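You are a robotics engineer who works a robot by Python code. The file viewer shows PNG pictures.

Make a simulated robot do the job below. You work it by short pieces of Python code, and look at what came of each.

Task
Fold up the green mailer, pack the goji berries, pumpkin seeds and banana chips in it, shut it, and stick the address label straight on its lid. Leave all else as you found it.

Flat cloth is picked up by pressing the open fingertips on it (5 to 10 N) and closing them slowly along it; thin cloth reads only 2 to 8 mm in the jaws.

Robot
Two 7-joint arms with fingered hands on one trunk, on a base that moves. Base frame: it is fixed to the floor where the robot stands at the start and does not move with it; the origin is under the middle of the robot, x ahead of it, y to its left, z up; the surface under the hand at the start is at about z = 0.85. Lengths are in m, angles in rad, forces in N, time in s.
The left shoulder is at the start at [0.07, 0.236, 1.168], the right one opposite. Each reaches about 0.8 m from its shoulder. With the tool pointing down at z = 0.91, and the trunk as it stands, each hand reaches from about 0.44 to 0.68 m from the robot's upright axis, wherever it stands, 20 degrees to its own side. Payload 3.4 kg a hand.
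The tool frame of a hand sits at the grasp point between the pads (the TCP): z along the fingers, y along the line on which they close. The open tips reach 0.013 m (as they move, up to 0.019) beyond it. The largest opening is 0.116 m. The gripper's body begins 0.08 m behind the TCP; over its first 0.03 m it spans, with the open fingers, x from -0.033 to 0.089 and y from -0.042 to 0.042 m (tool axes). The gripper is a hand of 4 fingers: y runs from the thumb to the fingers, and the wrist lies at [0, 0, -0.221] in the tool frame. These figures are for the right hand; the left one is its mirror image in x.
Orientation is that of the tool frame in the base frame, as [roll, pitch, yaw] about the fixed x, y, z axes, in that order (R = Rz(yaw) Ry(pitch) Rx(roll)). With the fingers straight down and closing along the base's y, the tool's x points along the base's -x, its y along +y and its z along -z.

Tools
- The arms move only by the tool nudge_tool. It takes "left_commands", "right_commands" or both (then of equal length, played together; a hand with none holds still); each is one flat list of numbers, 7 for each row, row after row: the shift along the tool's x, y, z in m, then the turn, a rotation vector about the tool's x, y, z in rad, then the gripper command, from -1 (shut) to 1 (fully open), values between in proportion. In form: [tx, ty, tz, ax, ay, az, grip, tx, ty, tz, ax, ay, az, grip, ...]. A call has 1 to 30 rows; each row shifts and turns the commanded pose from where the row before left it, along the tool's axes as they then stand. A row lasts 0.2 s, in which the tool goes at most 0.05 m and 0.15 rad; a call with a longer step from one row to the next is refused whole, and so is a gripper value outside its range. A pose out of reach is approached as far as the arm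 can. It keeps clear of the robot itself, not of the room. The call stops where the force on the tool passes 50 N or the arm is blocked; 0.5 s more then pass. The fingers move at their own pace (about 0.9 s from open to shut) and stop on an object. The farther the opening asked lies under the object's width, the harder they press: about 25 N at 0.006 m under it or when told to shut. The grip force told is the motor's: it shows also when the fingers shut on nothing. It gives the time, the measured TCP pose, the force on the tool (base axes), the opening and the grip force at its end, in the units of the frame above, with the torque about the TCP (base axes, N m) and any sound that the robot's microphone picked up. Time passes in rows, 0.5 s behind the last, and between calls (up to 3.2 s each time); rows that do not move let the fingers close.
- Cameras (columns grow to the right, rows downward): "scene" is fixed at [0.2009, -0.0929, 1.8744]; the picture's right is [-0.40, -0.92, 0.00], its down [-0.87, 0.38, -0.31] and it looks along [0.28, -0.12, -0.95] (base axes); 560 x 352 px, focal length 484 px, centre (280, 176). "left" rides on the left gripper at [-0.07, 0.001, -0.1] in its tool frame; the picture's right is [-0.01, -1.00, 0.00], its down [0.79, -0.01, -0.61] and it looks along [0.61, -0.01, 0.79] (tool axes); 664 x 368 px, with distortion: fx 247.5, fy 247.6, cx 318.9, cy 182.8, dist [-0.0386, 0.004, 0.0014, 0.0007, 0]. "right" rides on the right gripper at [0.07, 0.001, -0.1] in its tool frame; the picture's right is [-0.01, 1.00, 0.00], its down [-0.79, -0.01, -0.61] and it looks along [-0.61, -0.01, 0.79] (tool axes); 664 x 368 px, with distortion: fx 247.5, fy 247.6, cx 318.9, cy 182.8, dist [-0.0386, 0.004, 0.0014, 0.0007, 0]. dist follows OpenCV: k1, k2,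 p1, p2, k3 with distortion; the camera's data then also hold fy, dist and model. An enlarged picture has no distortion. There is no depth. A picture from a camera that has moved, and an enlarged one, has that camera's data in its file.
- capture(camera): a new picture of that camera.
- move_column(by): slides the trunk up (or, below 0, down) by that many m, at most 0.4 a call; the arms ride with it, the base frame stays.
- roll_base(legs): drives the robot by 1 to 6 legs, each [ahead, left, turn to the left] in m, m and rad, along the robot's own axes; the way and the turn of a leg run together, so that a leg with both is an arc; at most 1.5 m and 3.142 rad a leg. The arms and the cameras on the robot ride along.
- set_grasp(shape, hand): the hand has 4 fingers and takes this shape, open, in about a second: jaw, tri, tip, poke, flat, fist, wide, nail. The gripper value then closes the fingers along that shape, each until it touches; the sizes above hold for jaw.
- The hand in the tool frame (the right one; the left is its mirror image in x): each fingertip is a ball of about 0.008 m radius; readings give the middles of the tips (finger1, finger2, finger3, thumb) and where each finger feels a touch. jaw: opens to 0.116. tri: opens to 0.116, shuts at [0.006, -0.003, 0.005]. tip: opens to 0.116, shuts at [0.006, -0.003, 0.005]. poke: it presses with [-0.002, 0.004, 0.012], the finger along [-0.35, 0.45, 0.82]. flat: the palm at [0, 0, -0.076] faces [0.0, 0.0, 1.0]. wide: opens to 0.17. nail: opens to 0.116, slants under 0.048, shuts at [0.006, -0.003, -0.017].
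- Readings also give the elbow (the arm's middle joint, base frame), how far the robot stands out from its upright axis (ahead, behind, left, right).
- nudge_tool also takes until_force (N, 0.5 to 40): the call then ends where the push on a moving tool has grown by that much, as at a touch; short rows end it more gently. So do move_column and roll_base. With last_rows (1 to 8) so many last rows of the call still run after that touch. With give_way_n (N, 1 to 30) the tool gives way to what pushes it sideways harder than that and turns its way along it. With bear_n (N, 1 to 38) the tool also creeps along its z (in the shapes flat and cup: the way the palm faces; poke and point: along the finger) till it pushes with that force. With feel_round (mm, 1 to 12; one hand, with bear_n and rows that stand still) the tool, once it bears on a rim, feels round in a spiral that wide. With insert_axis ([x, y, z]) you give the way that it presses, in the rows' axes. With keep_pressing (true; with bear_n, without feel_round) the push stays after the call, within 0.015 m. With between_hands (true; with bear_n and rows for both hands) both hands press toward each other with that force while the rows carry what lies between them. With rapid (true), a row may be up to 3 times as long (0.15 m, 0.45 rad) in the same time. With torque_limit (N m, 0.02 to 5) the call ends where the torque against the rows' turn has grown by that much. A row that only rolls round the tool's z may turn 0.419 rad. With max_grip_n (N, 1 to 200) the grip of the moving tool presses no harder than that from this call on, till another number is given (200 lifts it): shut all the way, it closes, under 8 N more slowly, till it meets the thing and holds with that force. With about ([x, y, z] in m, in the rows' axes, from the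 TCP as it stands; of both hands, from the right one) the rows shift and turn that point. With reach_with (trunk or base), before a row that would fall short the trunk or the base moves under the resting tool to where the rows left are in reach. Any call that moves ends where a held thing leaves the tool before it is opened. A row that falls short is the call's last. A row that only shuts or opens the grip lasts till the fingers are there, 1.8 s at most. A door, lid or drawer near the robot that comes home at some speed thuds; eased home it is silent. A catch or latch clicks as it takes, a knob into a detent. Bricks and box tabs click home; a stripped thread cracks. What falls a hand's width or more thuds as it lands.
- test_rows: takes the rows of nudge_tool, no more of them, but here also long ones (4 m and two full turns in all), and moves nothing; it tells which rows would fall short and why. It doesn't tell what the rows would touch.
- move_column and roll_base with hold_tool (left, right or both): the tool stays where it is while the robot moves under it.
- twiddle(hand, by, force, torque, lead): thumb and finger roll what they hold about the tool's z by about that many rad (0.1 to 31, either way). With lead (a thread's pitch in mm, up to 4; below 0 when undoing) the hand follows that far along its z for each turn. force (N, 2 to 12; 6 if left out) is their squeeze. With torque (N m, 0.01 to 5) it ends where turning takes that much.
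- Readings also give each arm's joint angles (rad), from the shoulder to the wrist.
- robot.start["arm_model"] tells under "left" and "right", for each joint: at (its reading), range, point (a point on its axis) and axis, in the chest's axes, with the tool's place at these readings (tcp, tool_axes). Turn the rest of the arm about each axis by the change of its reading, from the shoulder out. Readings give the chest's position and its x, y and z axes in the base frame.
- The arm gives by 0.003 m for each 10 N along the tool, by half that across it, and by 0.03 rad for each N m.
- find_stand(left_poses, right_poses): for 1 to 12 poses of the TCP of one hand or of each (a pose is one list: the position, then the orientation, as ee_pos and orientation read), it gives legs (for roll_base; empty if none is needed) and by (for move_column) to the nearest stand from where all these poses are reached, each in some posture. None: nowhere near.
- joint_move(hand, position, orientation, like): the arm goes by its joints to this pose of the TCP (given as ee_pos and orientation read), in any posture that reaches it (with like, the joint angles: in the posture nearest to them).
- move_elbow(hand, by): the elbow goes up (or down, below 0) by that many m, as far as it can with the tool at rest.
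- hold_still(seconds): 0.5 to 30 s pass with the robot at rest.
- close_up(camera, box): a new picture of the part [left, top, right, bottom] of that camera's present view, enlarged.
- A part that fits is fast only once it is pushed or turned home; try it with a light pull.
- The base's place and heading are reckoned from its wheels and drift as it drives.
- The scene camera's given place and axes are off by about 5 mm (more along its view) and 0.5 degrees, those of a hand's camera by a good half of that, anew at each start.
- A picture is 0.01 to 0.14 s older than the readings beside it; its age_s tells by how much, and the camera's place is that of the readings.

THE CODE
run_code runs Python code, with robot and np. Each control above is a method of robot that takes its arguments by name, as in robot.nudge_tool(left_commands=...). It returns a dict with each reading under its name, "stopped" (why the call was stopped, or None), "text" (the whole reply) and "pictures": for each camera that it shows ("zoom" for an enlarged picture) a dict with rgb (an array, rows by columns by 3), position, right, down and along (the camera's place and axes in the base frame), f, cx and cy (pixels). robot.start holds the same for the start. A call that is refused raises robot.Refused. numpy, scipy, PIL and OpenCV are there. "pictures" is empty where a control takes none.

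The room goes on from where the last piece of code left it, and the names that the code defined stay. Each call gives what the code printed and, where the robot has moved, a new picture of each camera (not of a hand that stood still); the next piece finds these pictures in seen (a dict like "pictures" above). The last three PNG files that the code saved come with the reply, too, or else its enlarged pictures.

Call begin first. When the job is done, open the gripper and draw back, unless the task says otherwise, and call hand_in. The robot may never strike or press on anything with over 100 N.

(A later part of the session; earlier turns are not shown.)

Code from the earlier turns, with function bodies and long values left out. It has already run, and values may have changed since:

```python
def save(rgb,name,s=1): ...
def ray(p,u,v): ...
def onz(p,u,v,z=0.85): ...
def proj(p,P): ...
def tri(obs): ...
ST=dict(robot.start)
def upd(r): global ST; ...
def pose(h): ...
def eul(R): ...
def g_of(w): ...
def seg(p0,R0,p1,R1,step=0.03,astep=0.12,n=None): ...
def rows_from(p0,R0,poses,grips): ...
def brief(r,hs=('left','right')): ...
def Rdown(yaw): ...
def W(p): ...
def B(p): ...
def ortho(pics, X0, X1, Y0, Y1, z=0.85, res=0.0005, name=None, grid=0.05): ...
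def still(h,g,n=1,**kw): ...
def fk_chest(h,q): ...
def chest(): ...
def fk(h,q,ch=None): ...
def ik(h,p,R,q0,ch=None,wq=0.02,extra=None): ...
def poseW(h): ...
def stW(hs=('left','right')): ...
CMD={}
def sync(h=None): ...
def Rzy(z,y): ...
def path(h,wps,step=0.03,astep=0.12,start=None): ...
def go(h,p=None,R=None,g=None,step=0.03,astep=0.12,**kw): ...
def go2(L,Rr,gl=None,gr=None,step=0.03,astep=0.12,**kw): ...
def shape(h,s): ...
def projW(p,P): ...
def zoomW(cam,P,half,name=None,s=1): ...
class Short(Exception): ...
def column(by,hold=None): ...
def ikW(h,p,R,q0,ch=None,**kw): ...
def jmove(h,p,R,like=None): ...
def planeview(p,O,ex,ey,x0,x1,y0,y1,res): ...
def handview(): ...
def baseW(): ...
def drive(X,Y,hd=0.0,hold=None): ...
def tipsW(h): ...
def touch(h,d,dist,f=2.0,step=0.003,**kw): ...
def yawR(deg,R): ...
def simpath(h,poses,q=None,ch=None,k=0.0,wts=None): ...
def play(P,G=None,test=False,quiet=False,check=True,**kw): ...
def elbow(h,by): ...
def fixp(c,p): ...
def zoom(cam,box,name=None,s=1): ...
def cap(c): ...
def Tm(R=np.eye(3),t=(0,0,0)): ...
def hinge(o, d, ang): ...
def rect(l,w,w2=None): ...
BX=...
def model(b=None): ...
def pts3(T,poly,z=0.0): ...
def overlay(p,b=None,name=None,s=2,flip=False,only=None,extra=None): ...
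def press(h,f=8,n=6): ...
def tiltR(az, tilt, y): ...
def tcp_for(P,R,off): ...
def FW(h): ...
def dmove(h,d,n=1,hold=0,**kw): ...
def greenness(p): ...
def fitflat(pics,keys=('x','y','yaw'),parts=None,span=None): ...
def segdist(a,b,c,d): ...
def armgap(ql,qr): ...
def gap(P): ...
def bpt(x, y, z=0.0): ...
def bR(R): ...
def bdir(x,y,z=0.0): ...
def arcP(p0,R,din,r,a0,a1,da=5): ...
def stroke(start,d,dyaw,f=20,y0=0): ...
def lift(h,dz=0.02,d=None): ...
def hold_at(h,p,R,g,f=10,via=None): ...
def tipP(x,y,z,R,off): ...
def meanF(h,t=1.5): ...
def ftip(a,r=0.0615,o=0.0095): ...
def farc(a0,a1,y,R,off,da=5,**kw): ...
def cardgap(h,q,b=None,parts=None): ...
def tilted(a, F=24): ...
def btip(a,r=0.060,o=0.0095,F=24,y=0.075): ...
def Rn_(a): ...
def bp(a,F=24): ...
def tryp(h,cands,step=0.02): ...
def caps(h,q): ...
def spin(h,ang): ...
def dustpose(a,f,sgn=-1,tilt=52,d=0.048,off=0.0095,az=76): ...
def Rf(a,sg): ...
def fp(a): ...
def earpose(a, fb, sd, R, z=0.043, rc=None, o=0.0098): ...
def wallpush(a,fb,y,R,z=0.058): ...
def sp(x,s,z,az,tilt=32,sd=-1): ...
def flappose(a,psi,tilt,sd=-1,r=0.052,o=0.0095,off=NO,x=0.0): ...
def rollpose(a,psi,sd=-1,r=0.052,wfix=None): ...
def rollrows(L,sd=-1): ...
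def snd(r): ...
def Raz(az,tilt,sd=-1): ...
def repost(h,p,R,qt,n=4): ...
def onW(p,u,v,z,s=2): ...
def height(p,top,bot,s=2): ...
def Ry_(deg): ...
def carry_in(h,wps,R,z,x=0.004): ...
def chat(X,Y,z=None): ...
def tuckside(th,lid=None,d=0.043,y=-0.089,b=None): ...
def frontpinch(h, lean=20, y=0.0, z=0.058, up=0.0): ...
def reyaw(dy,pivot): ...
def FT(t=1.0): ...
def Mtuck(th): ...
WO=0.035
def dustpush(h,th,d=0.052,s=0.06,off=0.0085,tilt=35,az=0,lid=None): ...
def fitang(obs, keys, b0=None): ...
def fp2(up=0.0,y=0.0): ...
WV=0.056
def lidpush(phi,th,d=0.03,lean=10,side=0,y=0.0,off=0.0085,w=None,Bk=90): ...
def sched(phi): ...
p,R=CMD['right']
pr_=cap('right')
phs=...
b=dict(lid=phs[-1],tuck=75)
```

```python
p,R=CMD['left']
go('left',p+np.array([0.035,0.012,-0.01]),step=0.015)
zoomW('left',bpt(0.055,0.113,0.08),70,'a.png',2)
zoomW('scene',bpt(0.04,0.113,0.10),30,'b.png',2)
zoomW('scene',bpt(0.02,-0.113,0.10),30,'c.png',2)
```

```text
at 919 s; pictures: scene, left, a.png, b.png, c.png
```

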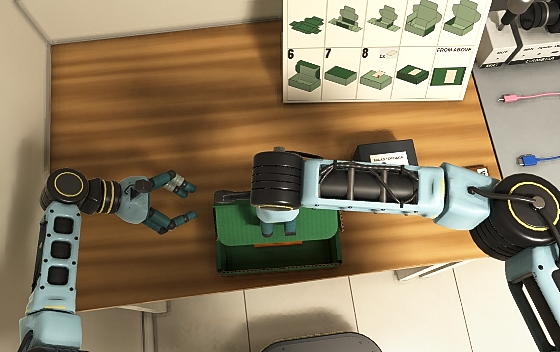

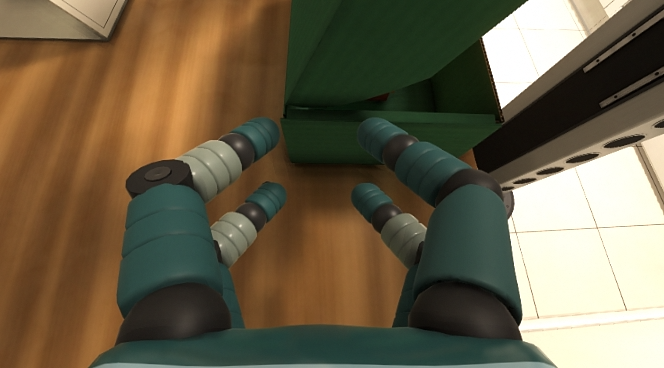

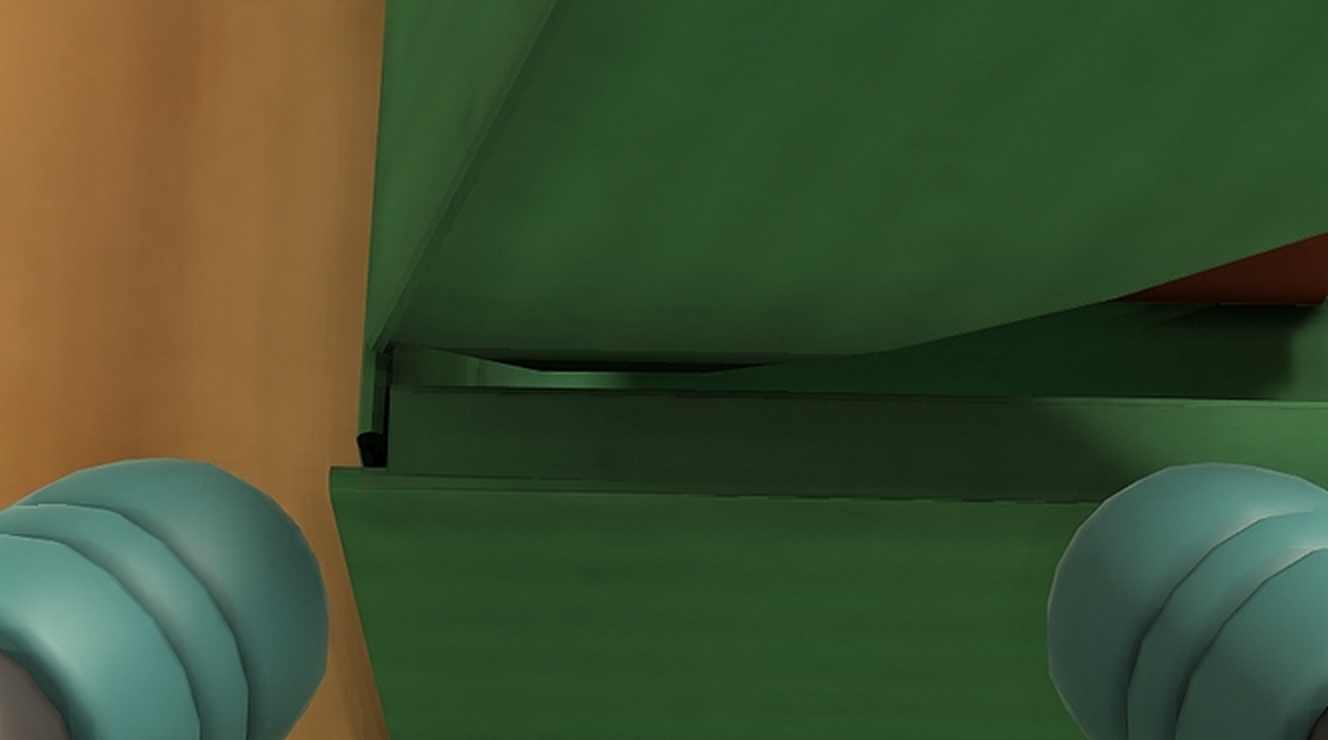

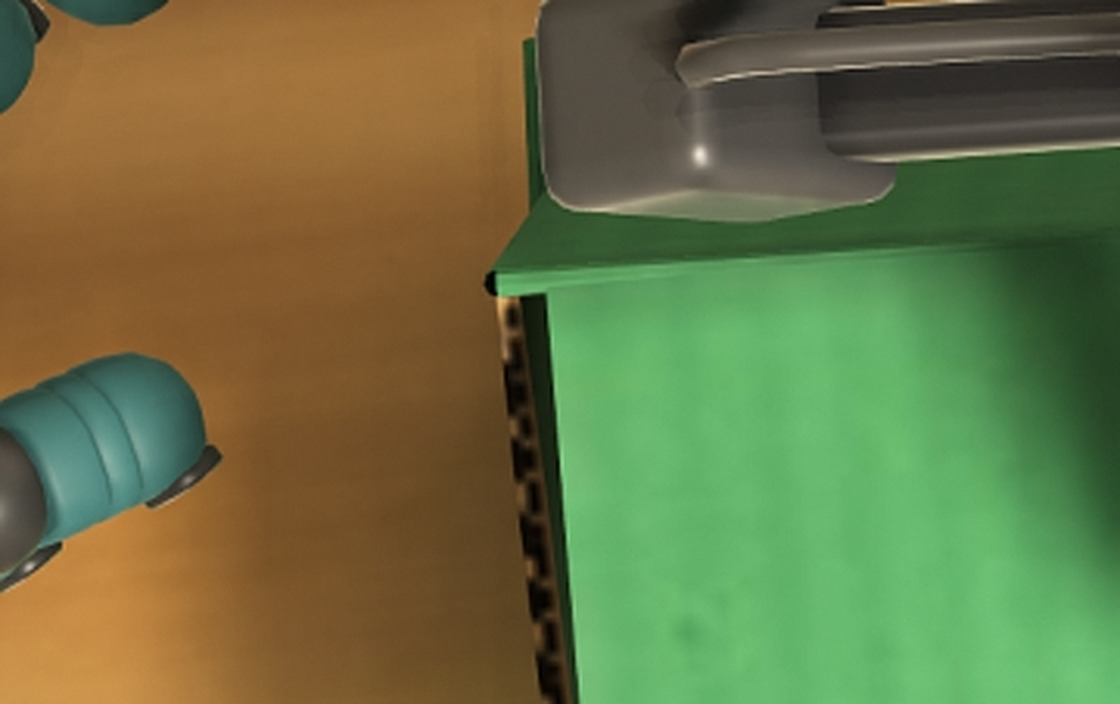

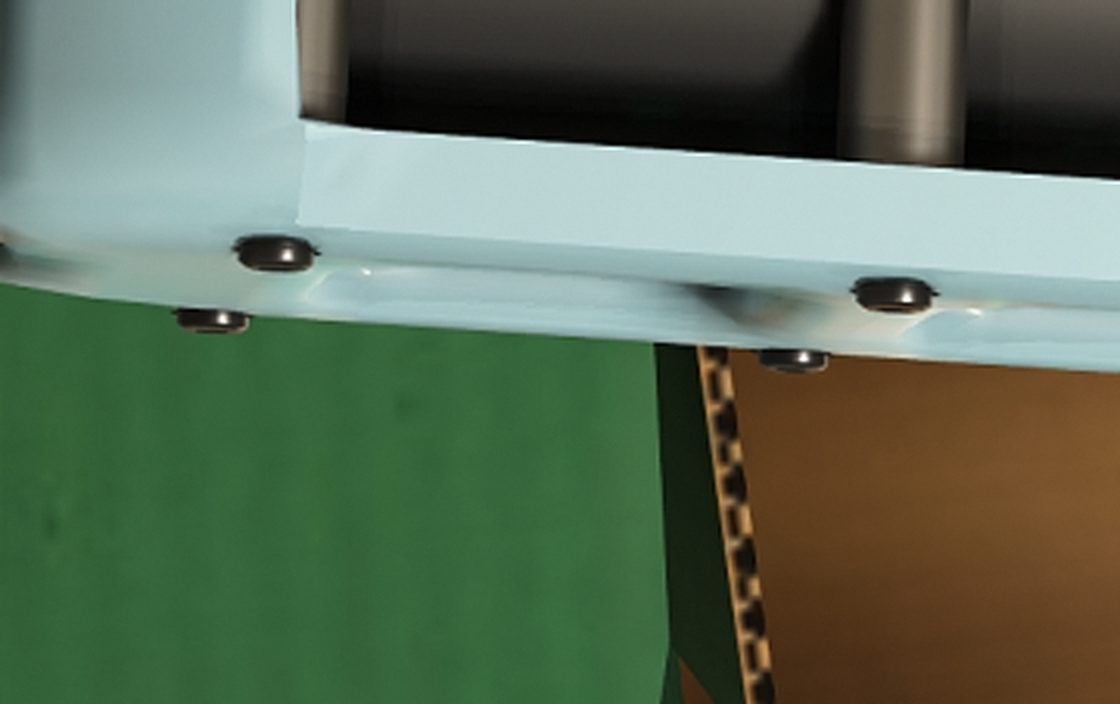

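```python
p,R=CMD['right']
play({'right':path('right',[(p+np.array([0.012,0,0.03]),None),(p+np.array([0.02,0,0.065]),None)],0.008)})
BX.update(lid=12.5,tuck=70)
Rs=bR(tiltR(0,25,[0,-1,0]));ps_=bpt(-0.045,0.1172,0.06)
Pl=path('left',[((0.40,0.115,0.99),tiltR(-60,25,[1,-1,0])),(ps_+np.array([-0.02,0.02,0.075]),Rs),(ps_+np.array([-0.012,0,0.05]),Rs)],0.02)
o=simpath('left',Pl,k=0.1);print([cardgap('left',x[0],None,['lid','tuck','dL'])[0] for x in o][::2],np.round(o[-1][0],2))
p0,R0=dustpush('right',70,d=0.045,s=0.066,off=0.015)
Pr=path('right',[((0.46,-0.24,1.13),None),((0.42,-0.28,1.06),R0),(p0+np.array([0,-0.03,0.02]),R0),(p0,R0)],0.025)
o=simpath('right',Pr,k=0.1);print([cardgap('right',x[0],None,['lid','tuck','dR'])[0] for x in o][::2],np.round(o[-1][0],2))
if play({'right':Pr},test=True): play({'right':Pr},{'right':g_of(WO)})
if play({'left':Pl},test=True): play({'left':Pl})
overlay(cap('right'),None,'a.png');overlay(cap('left'),None,'b.png');overlay(zoomW('scene',bpt(0.0,0.0,0.13),110),None,'c.png')
```

```text
[np.float64(0.079), np.float64(0.068), np.float64(0.057), np.float64(0.059), np.float64(0.07), np.float64(0.059), np.float64(0.05), np.float64(0.047), np.float64(0.051), np.float64(0.05)] [ 0.44  1.12 -1.01  2.36  0.53 -1.33 -0.44]
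[np.float64(0.113), np.float64(0.113), np.float64(0.113), np.float64(0.12), np.float64(0.128), np.float64(0.13), np.float64(0.136), np.float64(0.145), np.float64(0.158), np.float64(0.134), np.float64(0.106), np.float64(0.073)] [ 0.66  0.89 -1.09  1.73  1.9  -0.82  0.35]
test: every row is in reach
left elbow/wrist max Y 0.350
test: every row is in reach
at 932 s; pictures: scene, right, left, a.png, b.png, c.png
```

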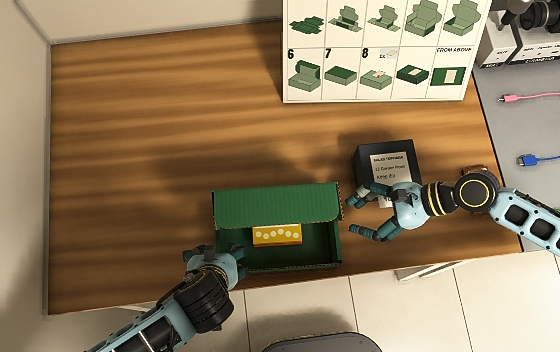

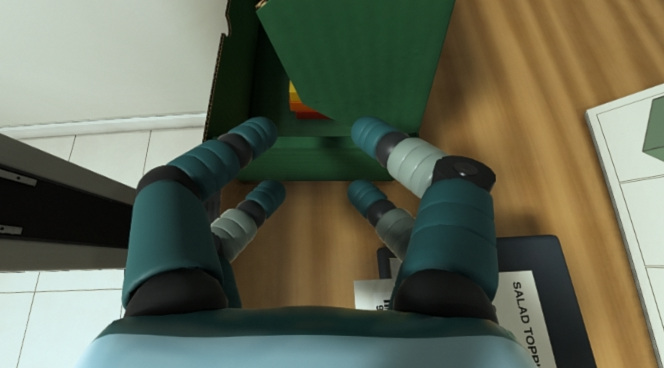

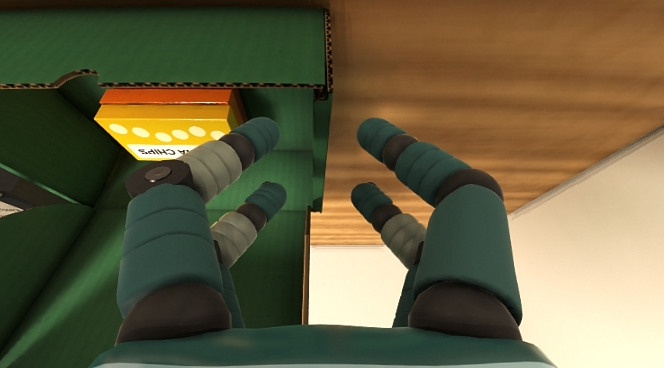

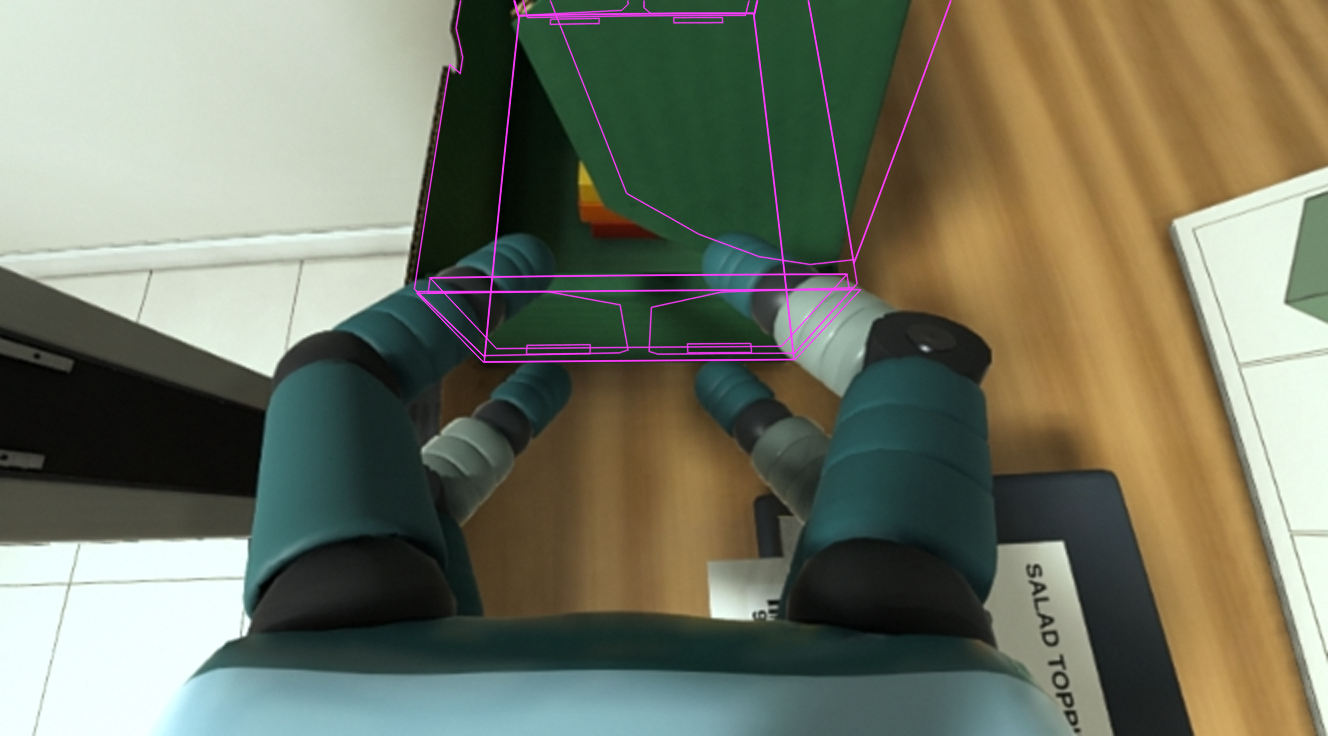

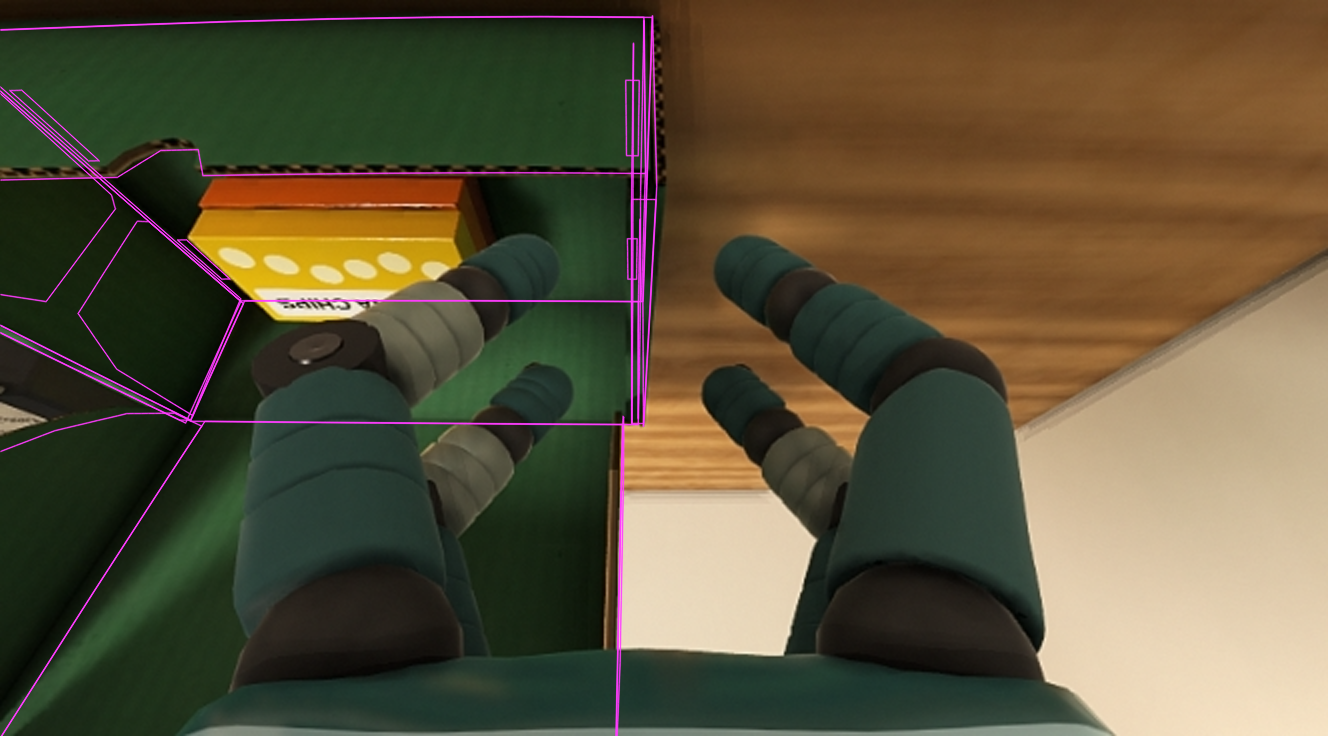

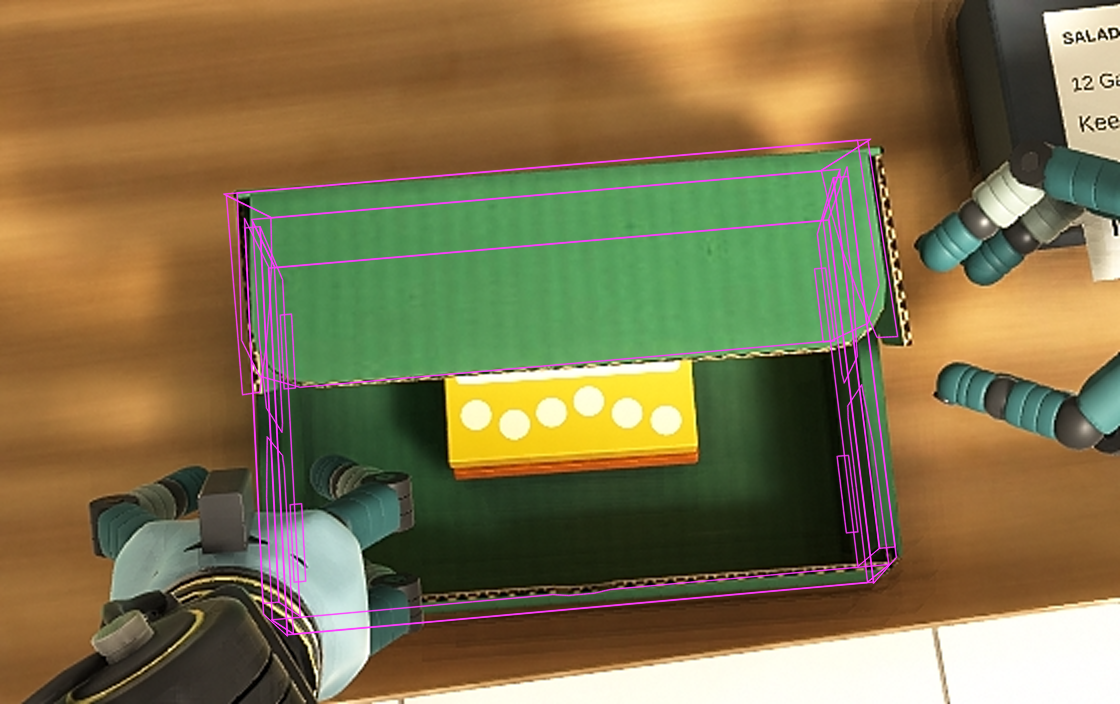

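```python
reyaw(-0.6,bpt(0,0.1));BX['lid']=13
Rs=bR(tiltR(0,27,[0,-1,0]));ps_=bpt(-0.036,0.119,0.066)
play({'left':path('left',[(ps_+np.array([-0.008,0,0.03]),Rs),(ps_,Rs)],0.01)})
still('left',-1,3);print(ST['left_touch']);dmove('left',[0,0,-0.002],1);print(FT())
play({'right':[dustpush('right',t,d=0.044,s=0.066,lid=np.interp(t,[85,123],[13,9])) for t in (78,85,92,99,106,112,117,121,123)]});print(FT())
overlay(zoomW('scene',bpt(0.0,0.0,0.13),110),dict(dR=123,lid=9),'b.png')
play({'right':[dustpush('right',t,d=0.044,s=0.066,lid=11) for t in range(115,64,-10)]})
overlay(zoomW('scene',bpt(0.0,0.0,0.13),110),dict(dR=89,lid=12),'c.png');overlay(cap('right'),dict(dR=89,lid=12),'a.png')
```

```text
[[-0.0184, 0.0071, 0.0038], [0.0185, 0.0071, 0.0041], [0.0183, -0.0033, 0.0044], [-0.0191, -0.0028, 0.005]]
l F [-0.7  1.6  3.4] T [ 0.04 -0.01 -0.08] | r F [ 0.3 -0.3 -0.1] T [-0.    0.01  0.  ]
l F [-0.   0.4  4.1] T [-0.03  0.    0.03] | r F [-0.7 -1.8  0.9] T [ 0.02 -0.01 -0.05]
at 942 s; pictures: scene, right, left, b.png, c.png, a.png
```

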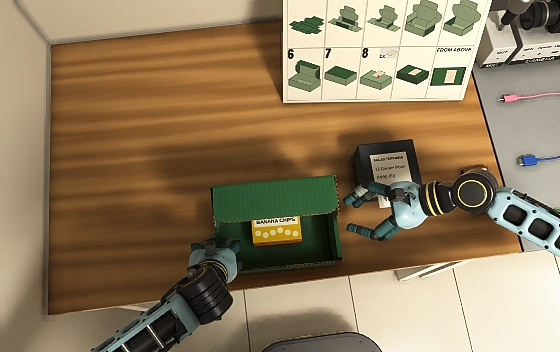

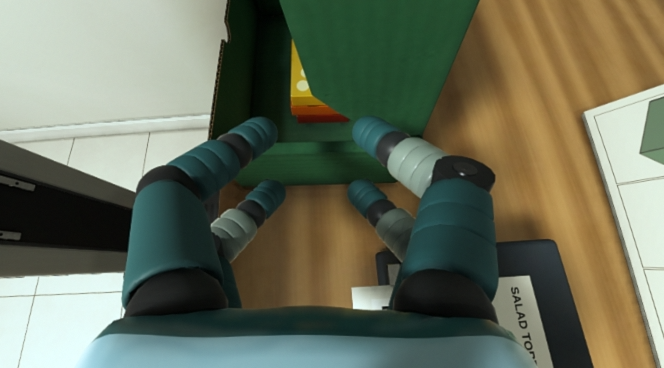

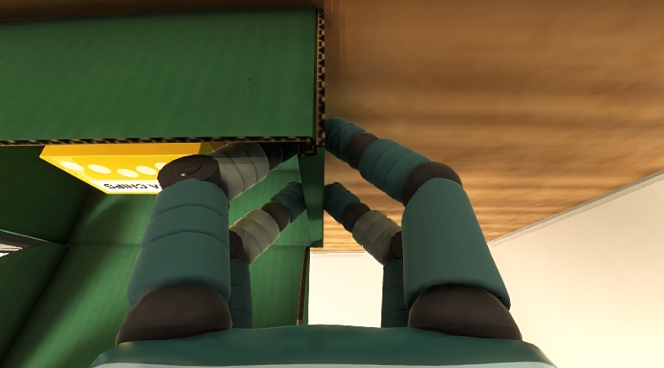

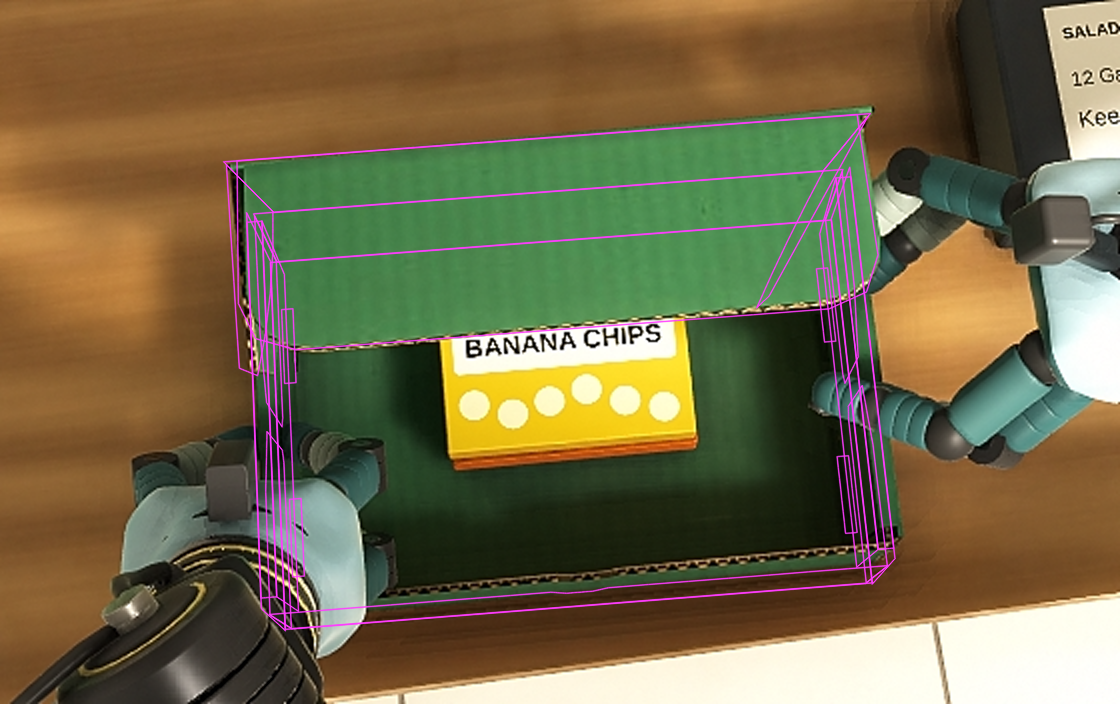

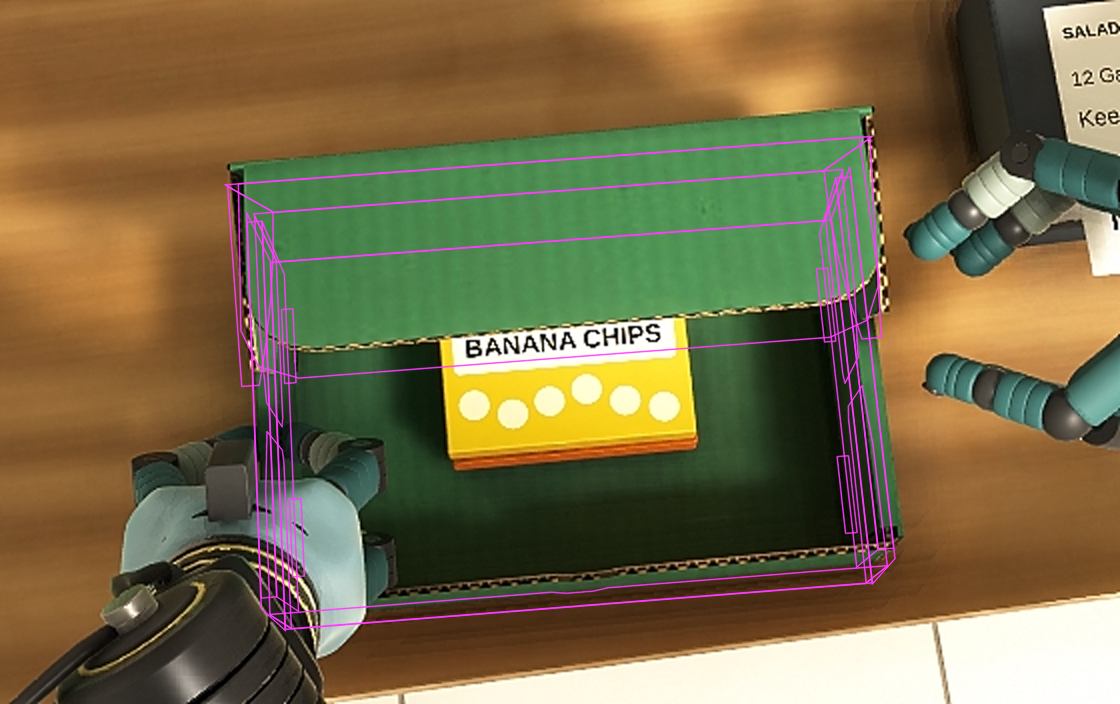

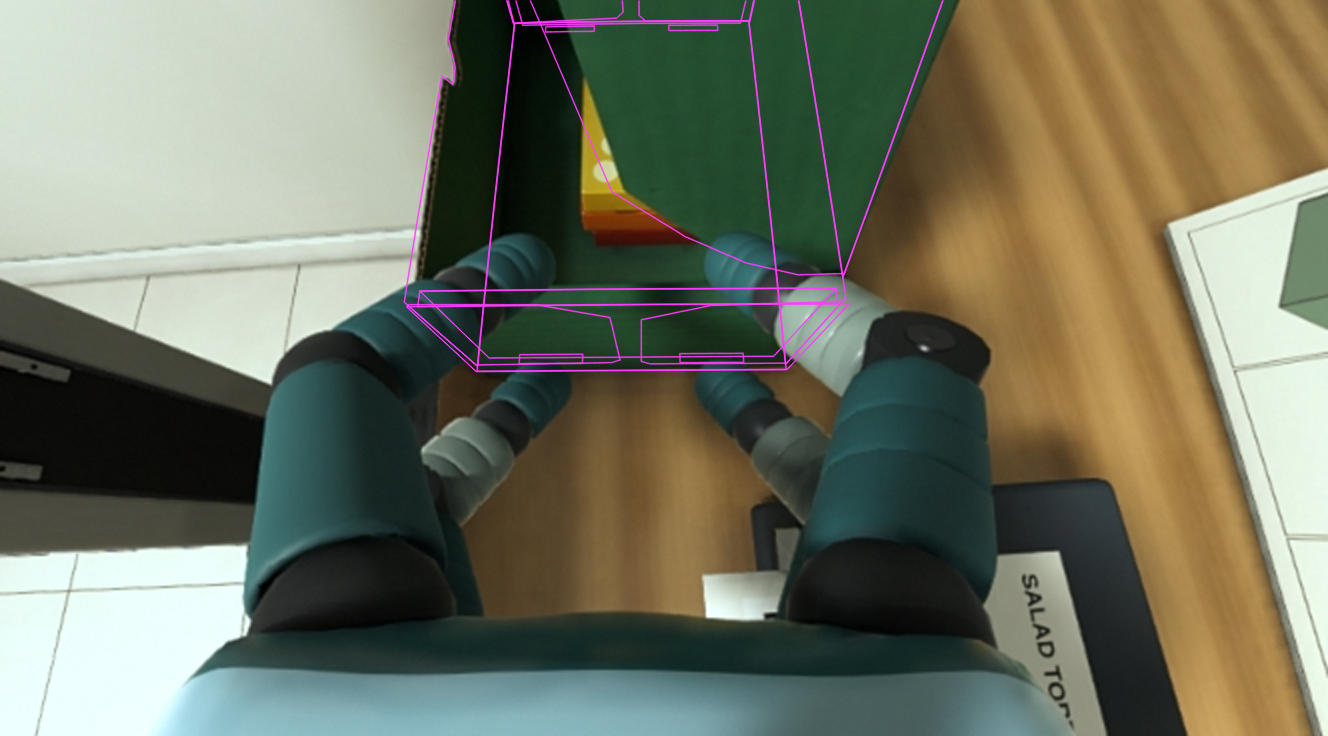

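```python
reyaw(1.2,bpt(0,0.119));BX['x']+=0.002;BX.update(dR=89,lid=10)
dmove('left',[0,0,0.002],1);still('left',g_of(WO),2);sync('left')
pL,RL_=dustpush('left',55,d=0.047,s=0.06,lid=3)
Pl=path('left',[(ps_+np.array([-0.015,0,0.045]),Rs),(ps_+np.array([-0.01,0.04,0.07]),None),((0.40,0.125,0.99),tiltR(-60,25,[1,-1,0])),(pL+np.array([0.0,0.02,0.0]),RL_)],0.02)
if play({'left':Pl},test=True): play({'left':Pl})
st=lidpush(10,70,d=0.014,lean=8,off=0.022)
Pr=path('right',[((0.42,-0.27,1.03),None),((0.44,-0.24,1.13),st[1]),(st[0]+np.array([0,0,0.025]),st[1]),st],0.025)
if play({'right':Pr},test=True): play({'right':Pr},{'right':g_of(WV)})
overlay(cap('right'),None,'a.png');overlay(cap('left'),None,'b.png');overlay(zoomW('scene',bpt(0.0,0.0,0.13),110),None,'c.png')
```

```text
left elbow/wrist max Y 0.351
test: every row is in reach
test: every row is in reach
at 955 s; pictures: scene, right, left, a.png, b.png, c.png
```

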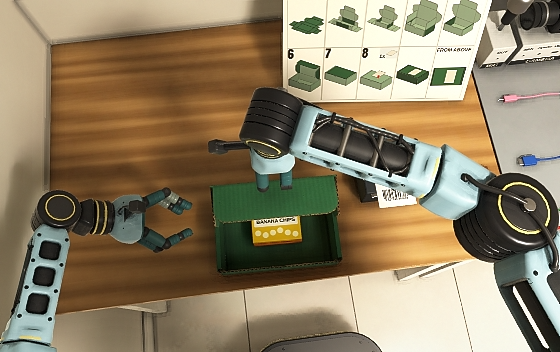

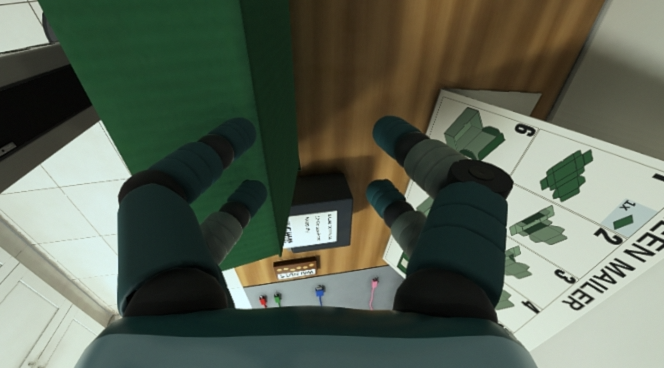

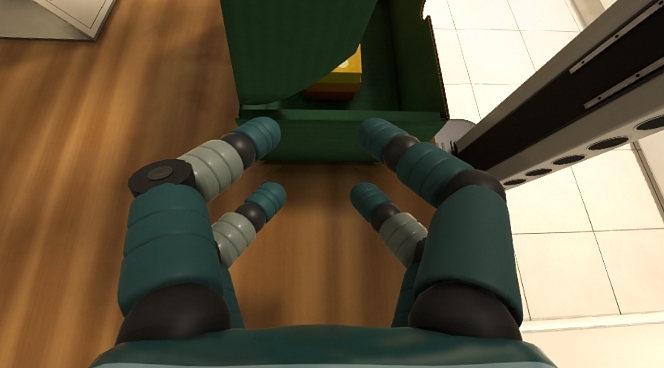

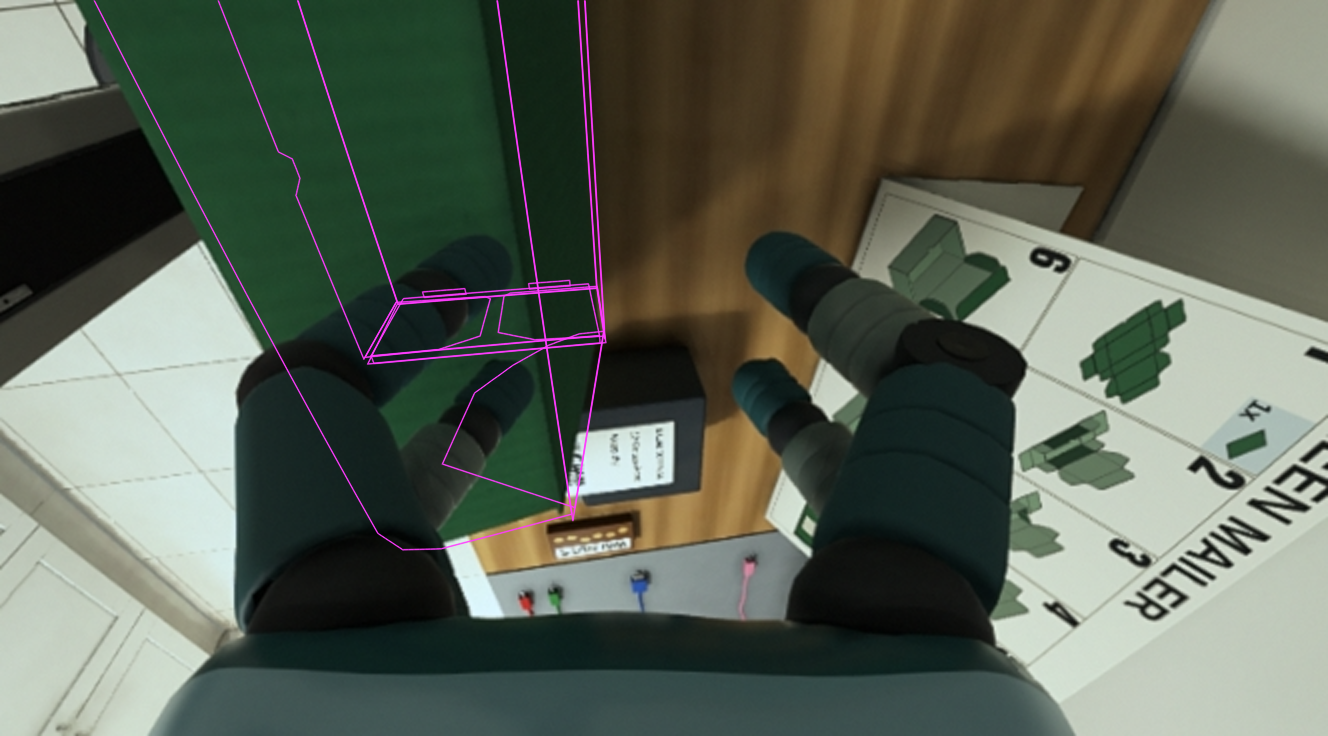

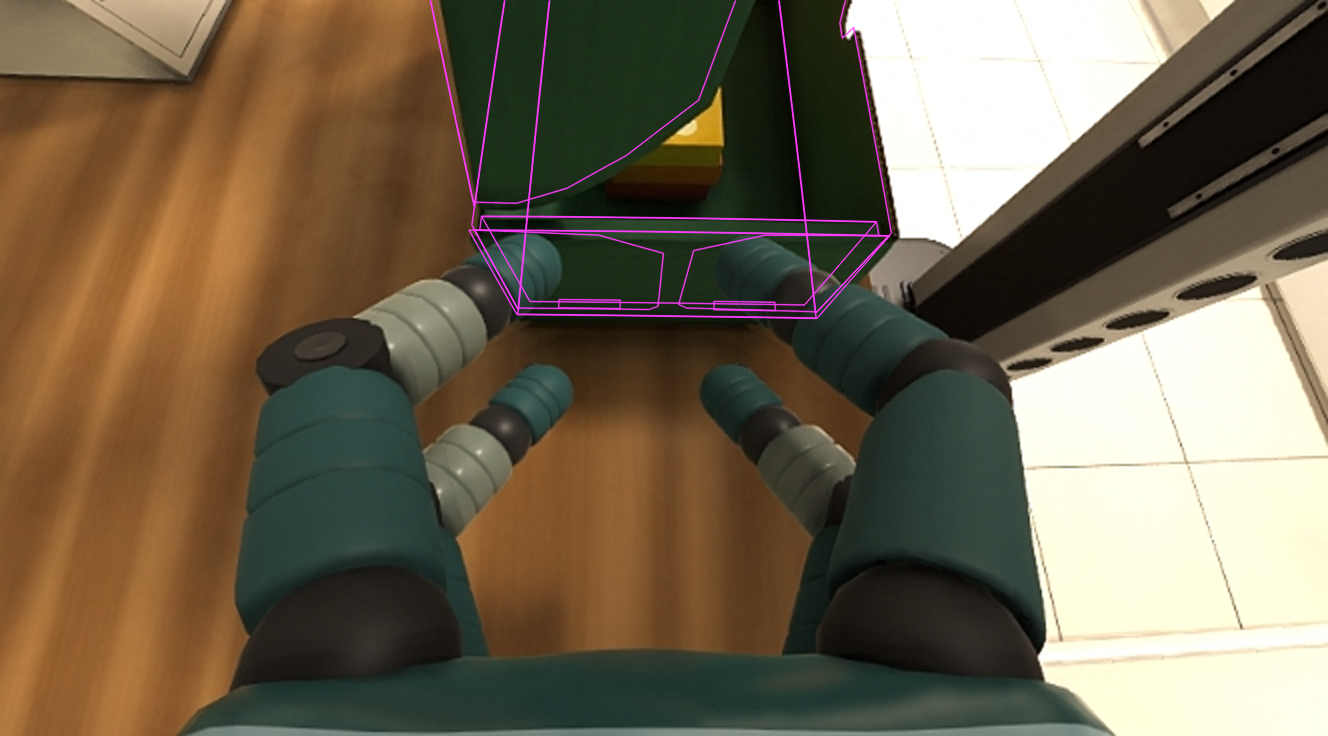

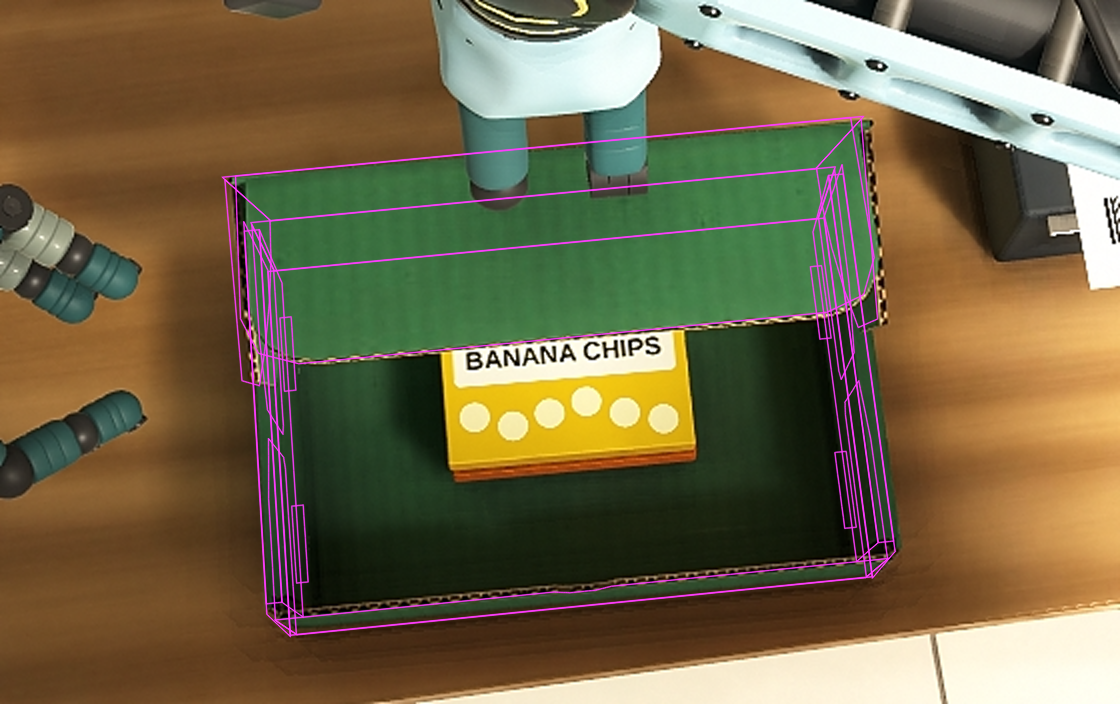

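```python
go('right',*lidpush(11,70,d=0.015,lean=8,off=0.013),step=0.01)
for phs in ((12,14,16,18,20),(22,24,26),(28,30,32)):
    play({'right':[lidpush(ph,np.interp(ph,[11,22],[70,75]),d=0.015,lean=8) for ph in phs]});F=meanF('right');print(phs[-1],np.round(F,1))
    if np.linalg.norm(F)>7: break
b=dict(lid=phs[-1],tuck=75)
overlay(cap('right'),b,'a.png');overlay(cap('left'),b,'b.png');overlay(zoomW('scene',bpt(0.0,0.0,0.13),110),b,'c.png')
```

```text
20 [-0.7 -0.9  3.2]
26 [-0.7  1.3  2.7]
32 [0.1 2.  2.8]
at 964 s; pictures: scene, right, a.png, b.png, c.png
```

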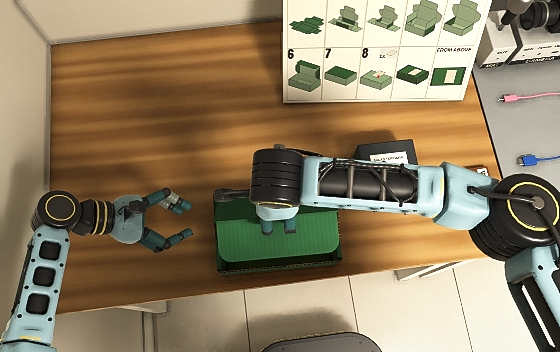

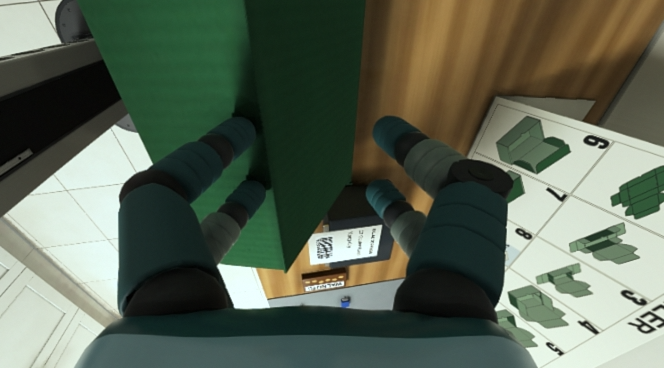

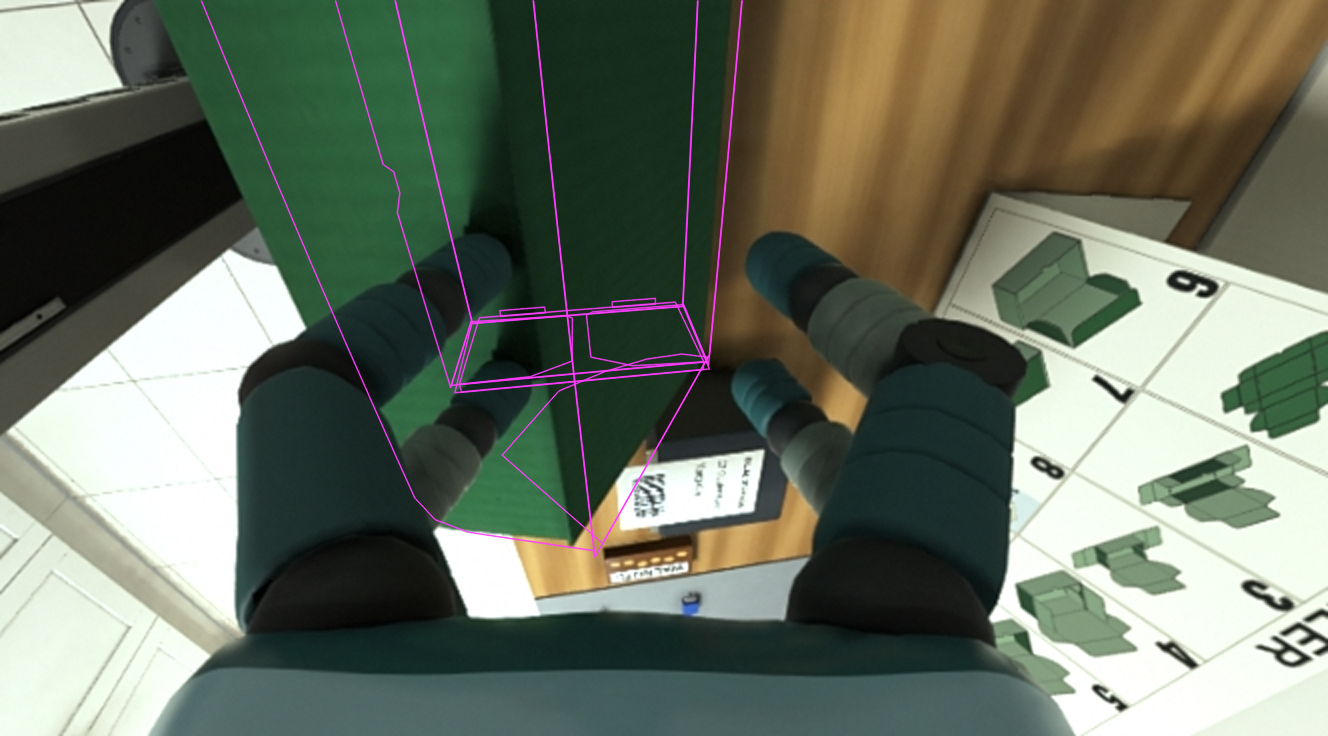

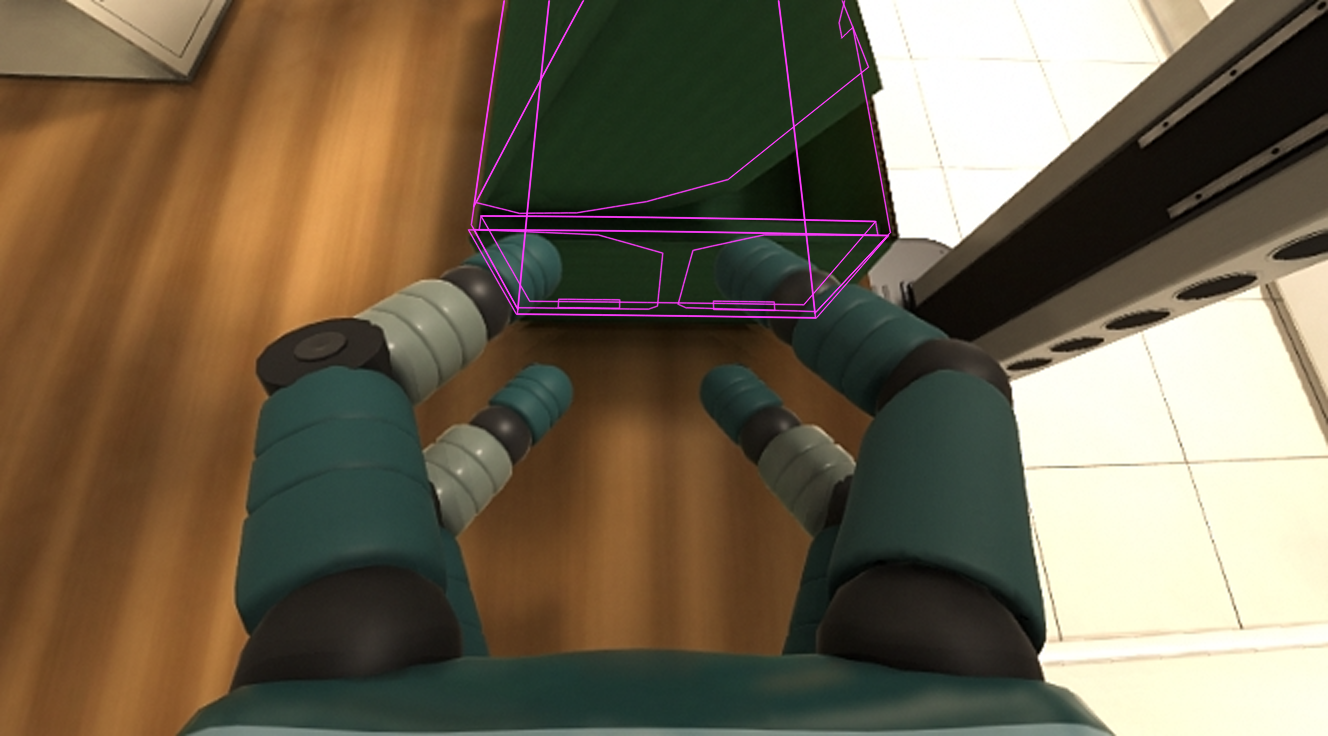

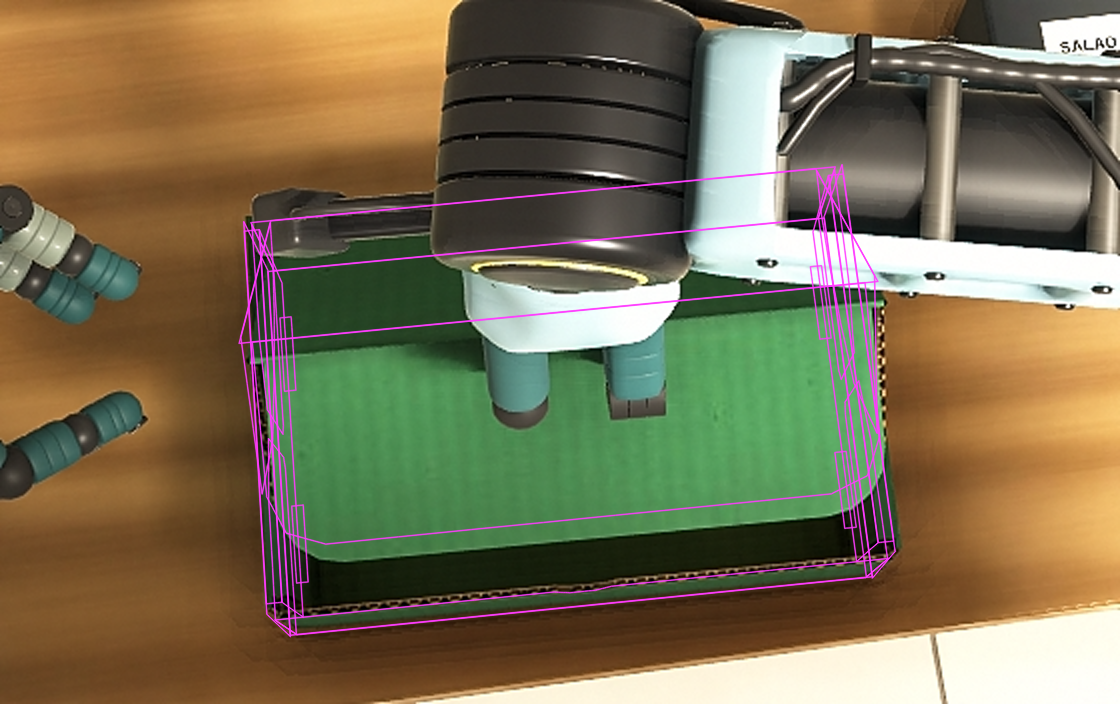

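```python
BX['x']-=0.001
def vgrip(phi,th,w=None,off=0.0085,up=0.0,y=0.0):
    w=WV if w is None else w
    hs=w/2+0.008;V=np.radians(180-th)/2;D=(hs*np.cos(V)-off)/np.sin(V)-up
    l=np.radians(phi+th/2-90)
    R=bR(Rzy([np.sin(l),0,-np.cos(l)],[np.cos(l),0,np.sin(l)]))
    A=(model(dict(lid=phi,tuck=th))['tuck'][0]@np.array([0,y,0,1]))[:3]
    return (A+R[:,2]*(D-0.005),R)
P=[lidpush(ph,76,d=0.013+0.0002*(ph-34),lean=8-0.3*(ph-34)) for ph in range(35,51,3)]
play({'right':P});print(FT())
play({'right':path('right',[vgrip(53,78)],0.005)});print(FT());print(ST['right_touch'])
b=dict(lid=53,tuck=78)
overlay(cap('right'),b,'a.png');overlay(cap('left'),b,'b.png');overlay(zoomW('scene',bpt(0.0,0.0,0.13),110),b,'c.png')
```

```text
l F [ 0.6 -0.9  0.1] T [ 0.02 -0.01 -0.01] | r F [-0.6  0.3  1.7] T [0.02 0.07 0.01]
l F [-0.7  0.4 -0.4] T [-0.02  0.02  0.01] | r F [-0.4 -0.3  1.7] T [0.01 0.05 0.02]
[None, None, [-0.0191, -0.0317, 0.0103], [0.0182, -0.0319, 0.0118]]
at 969 s; pictures: scene, right, a.png, b.png, c.png
```

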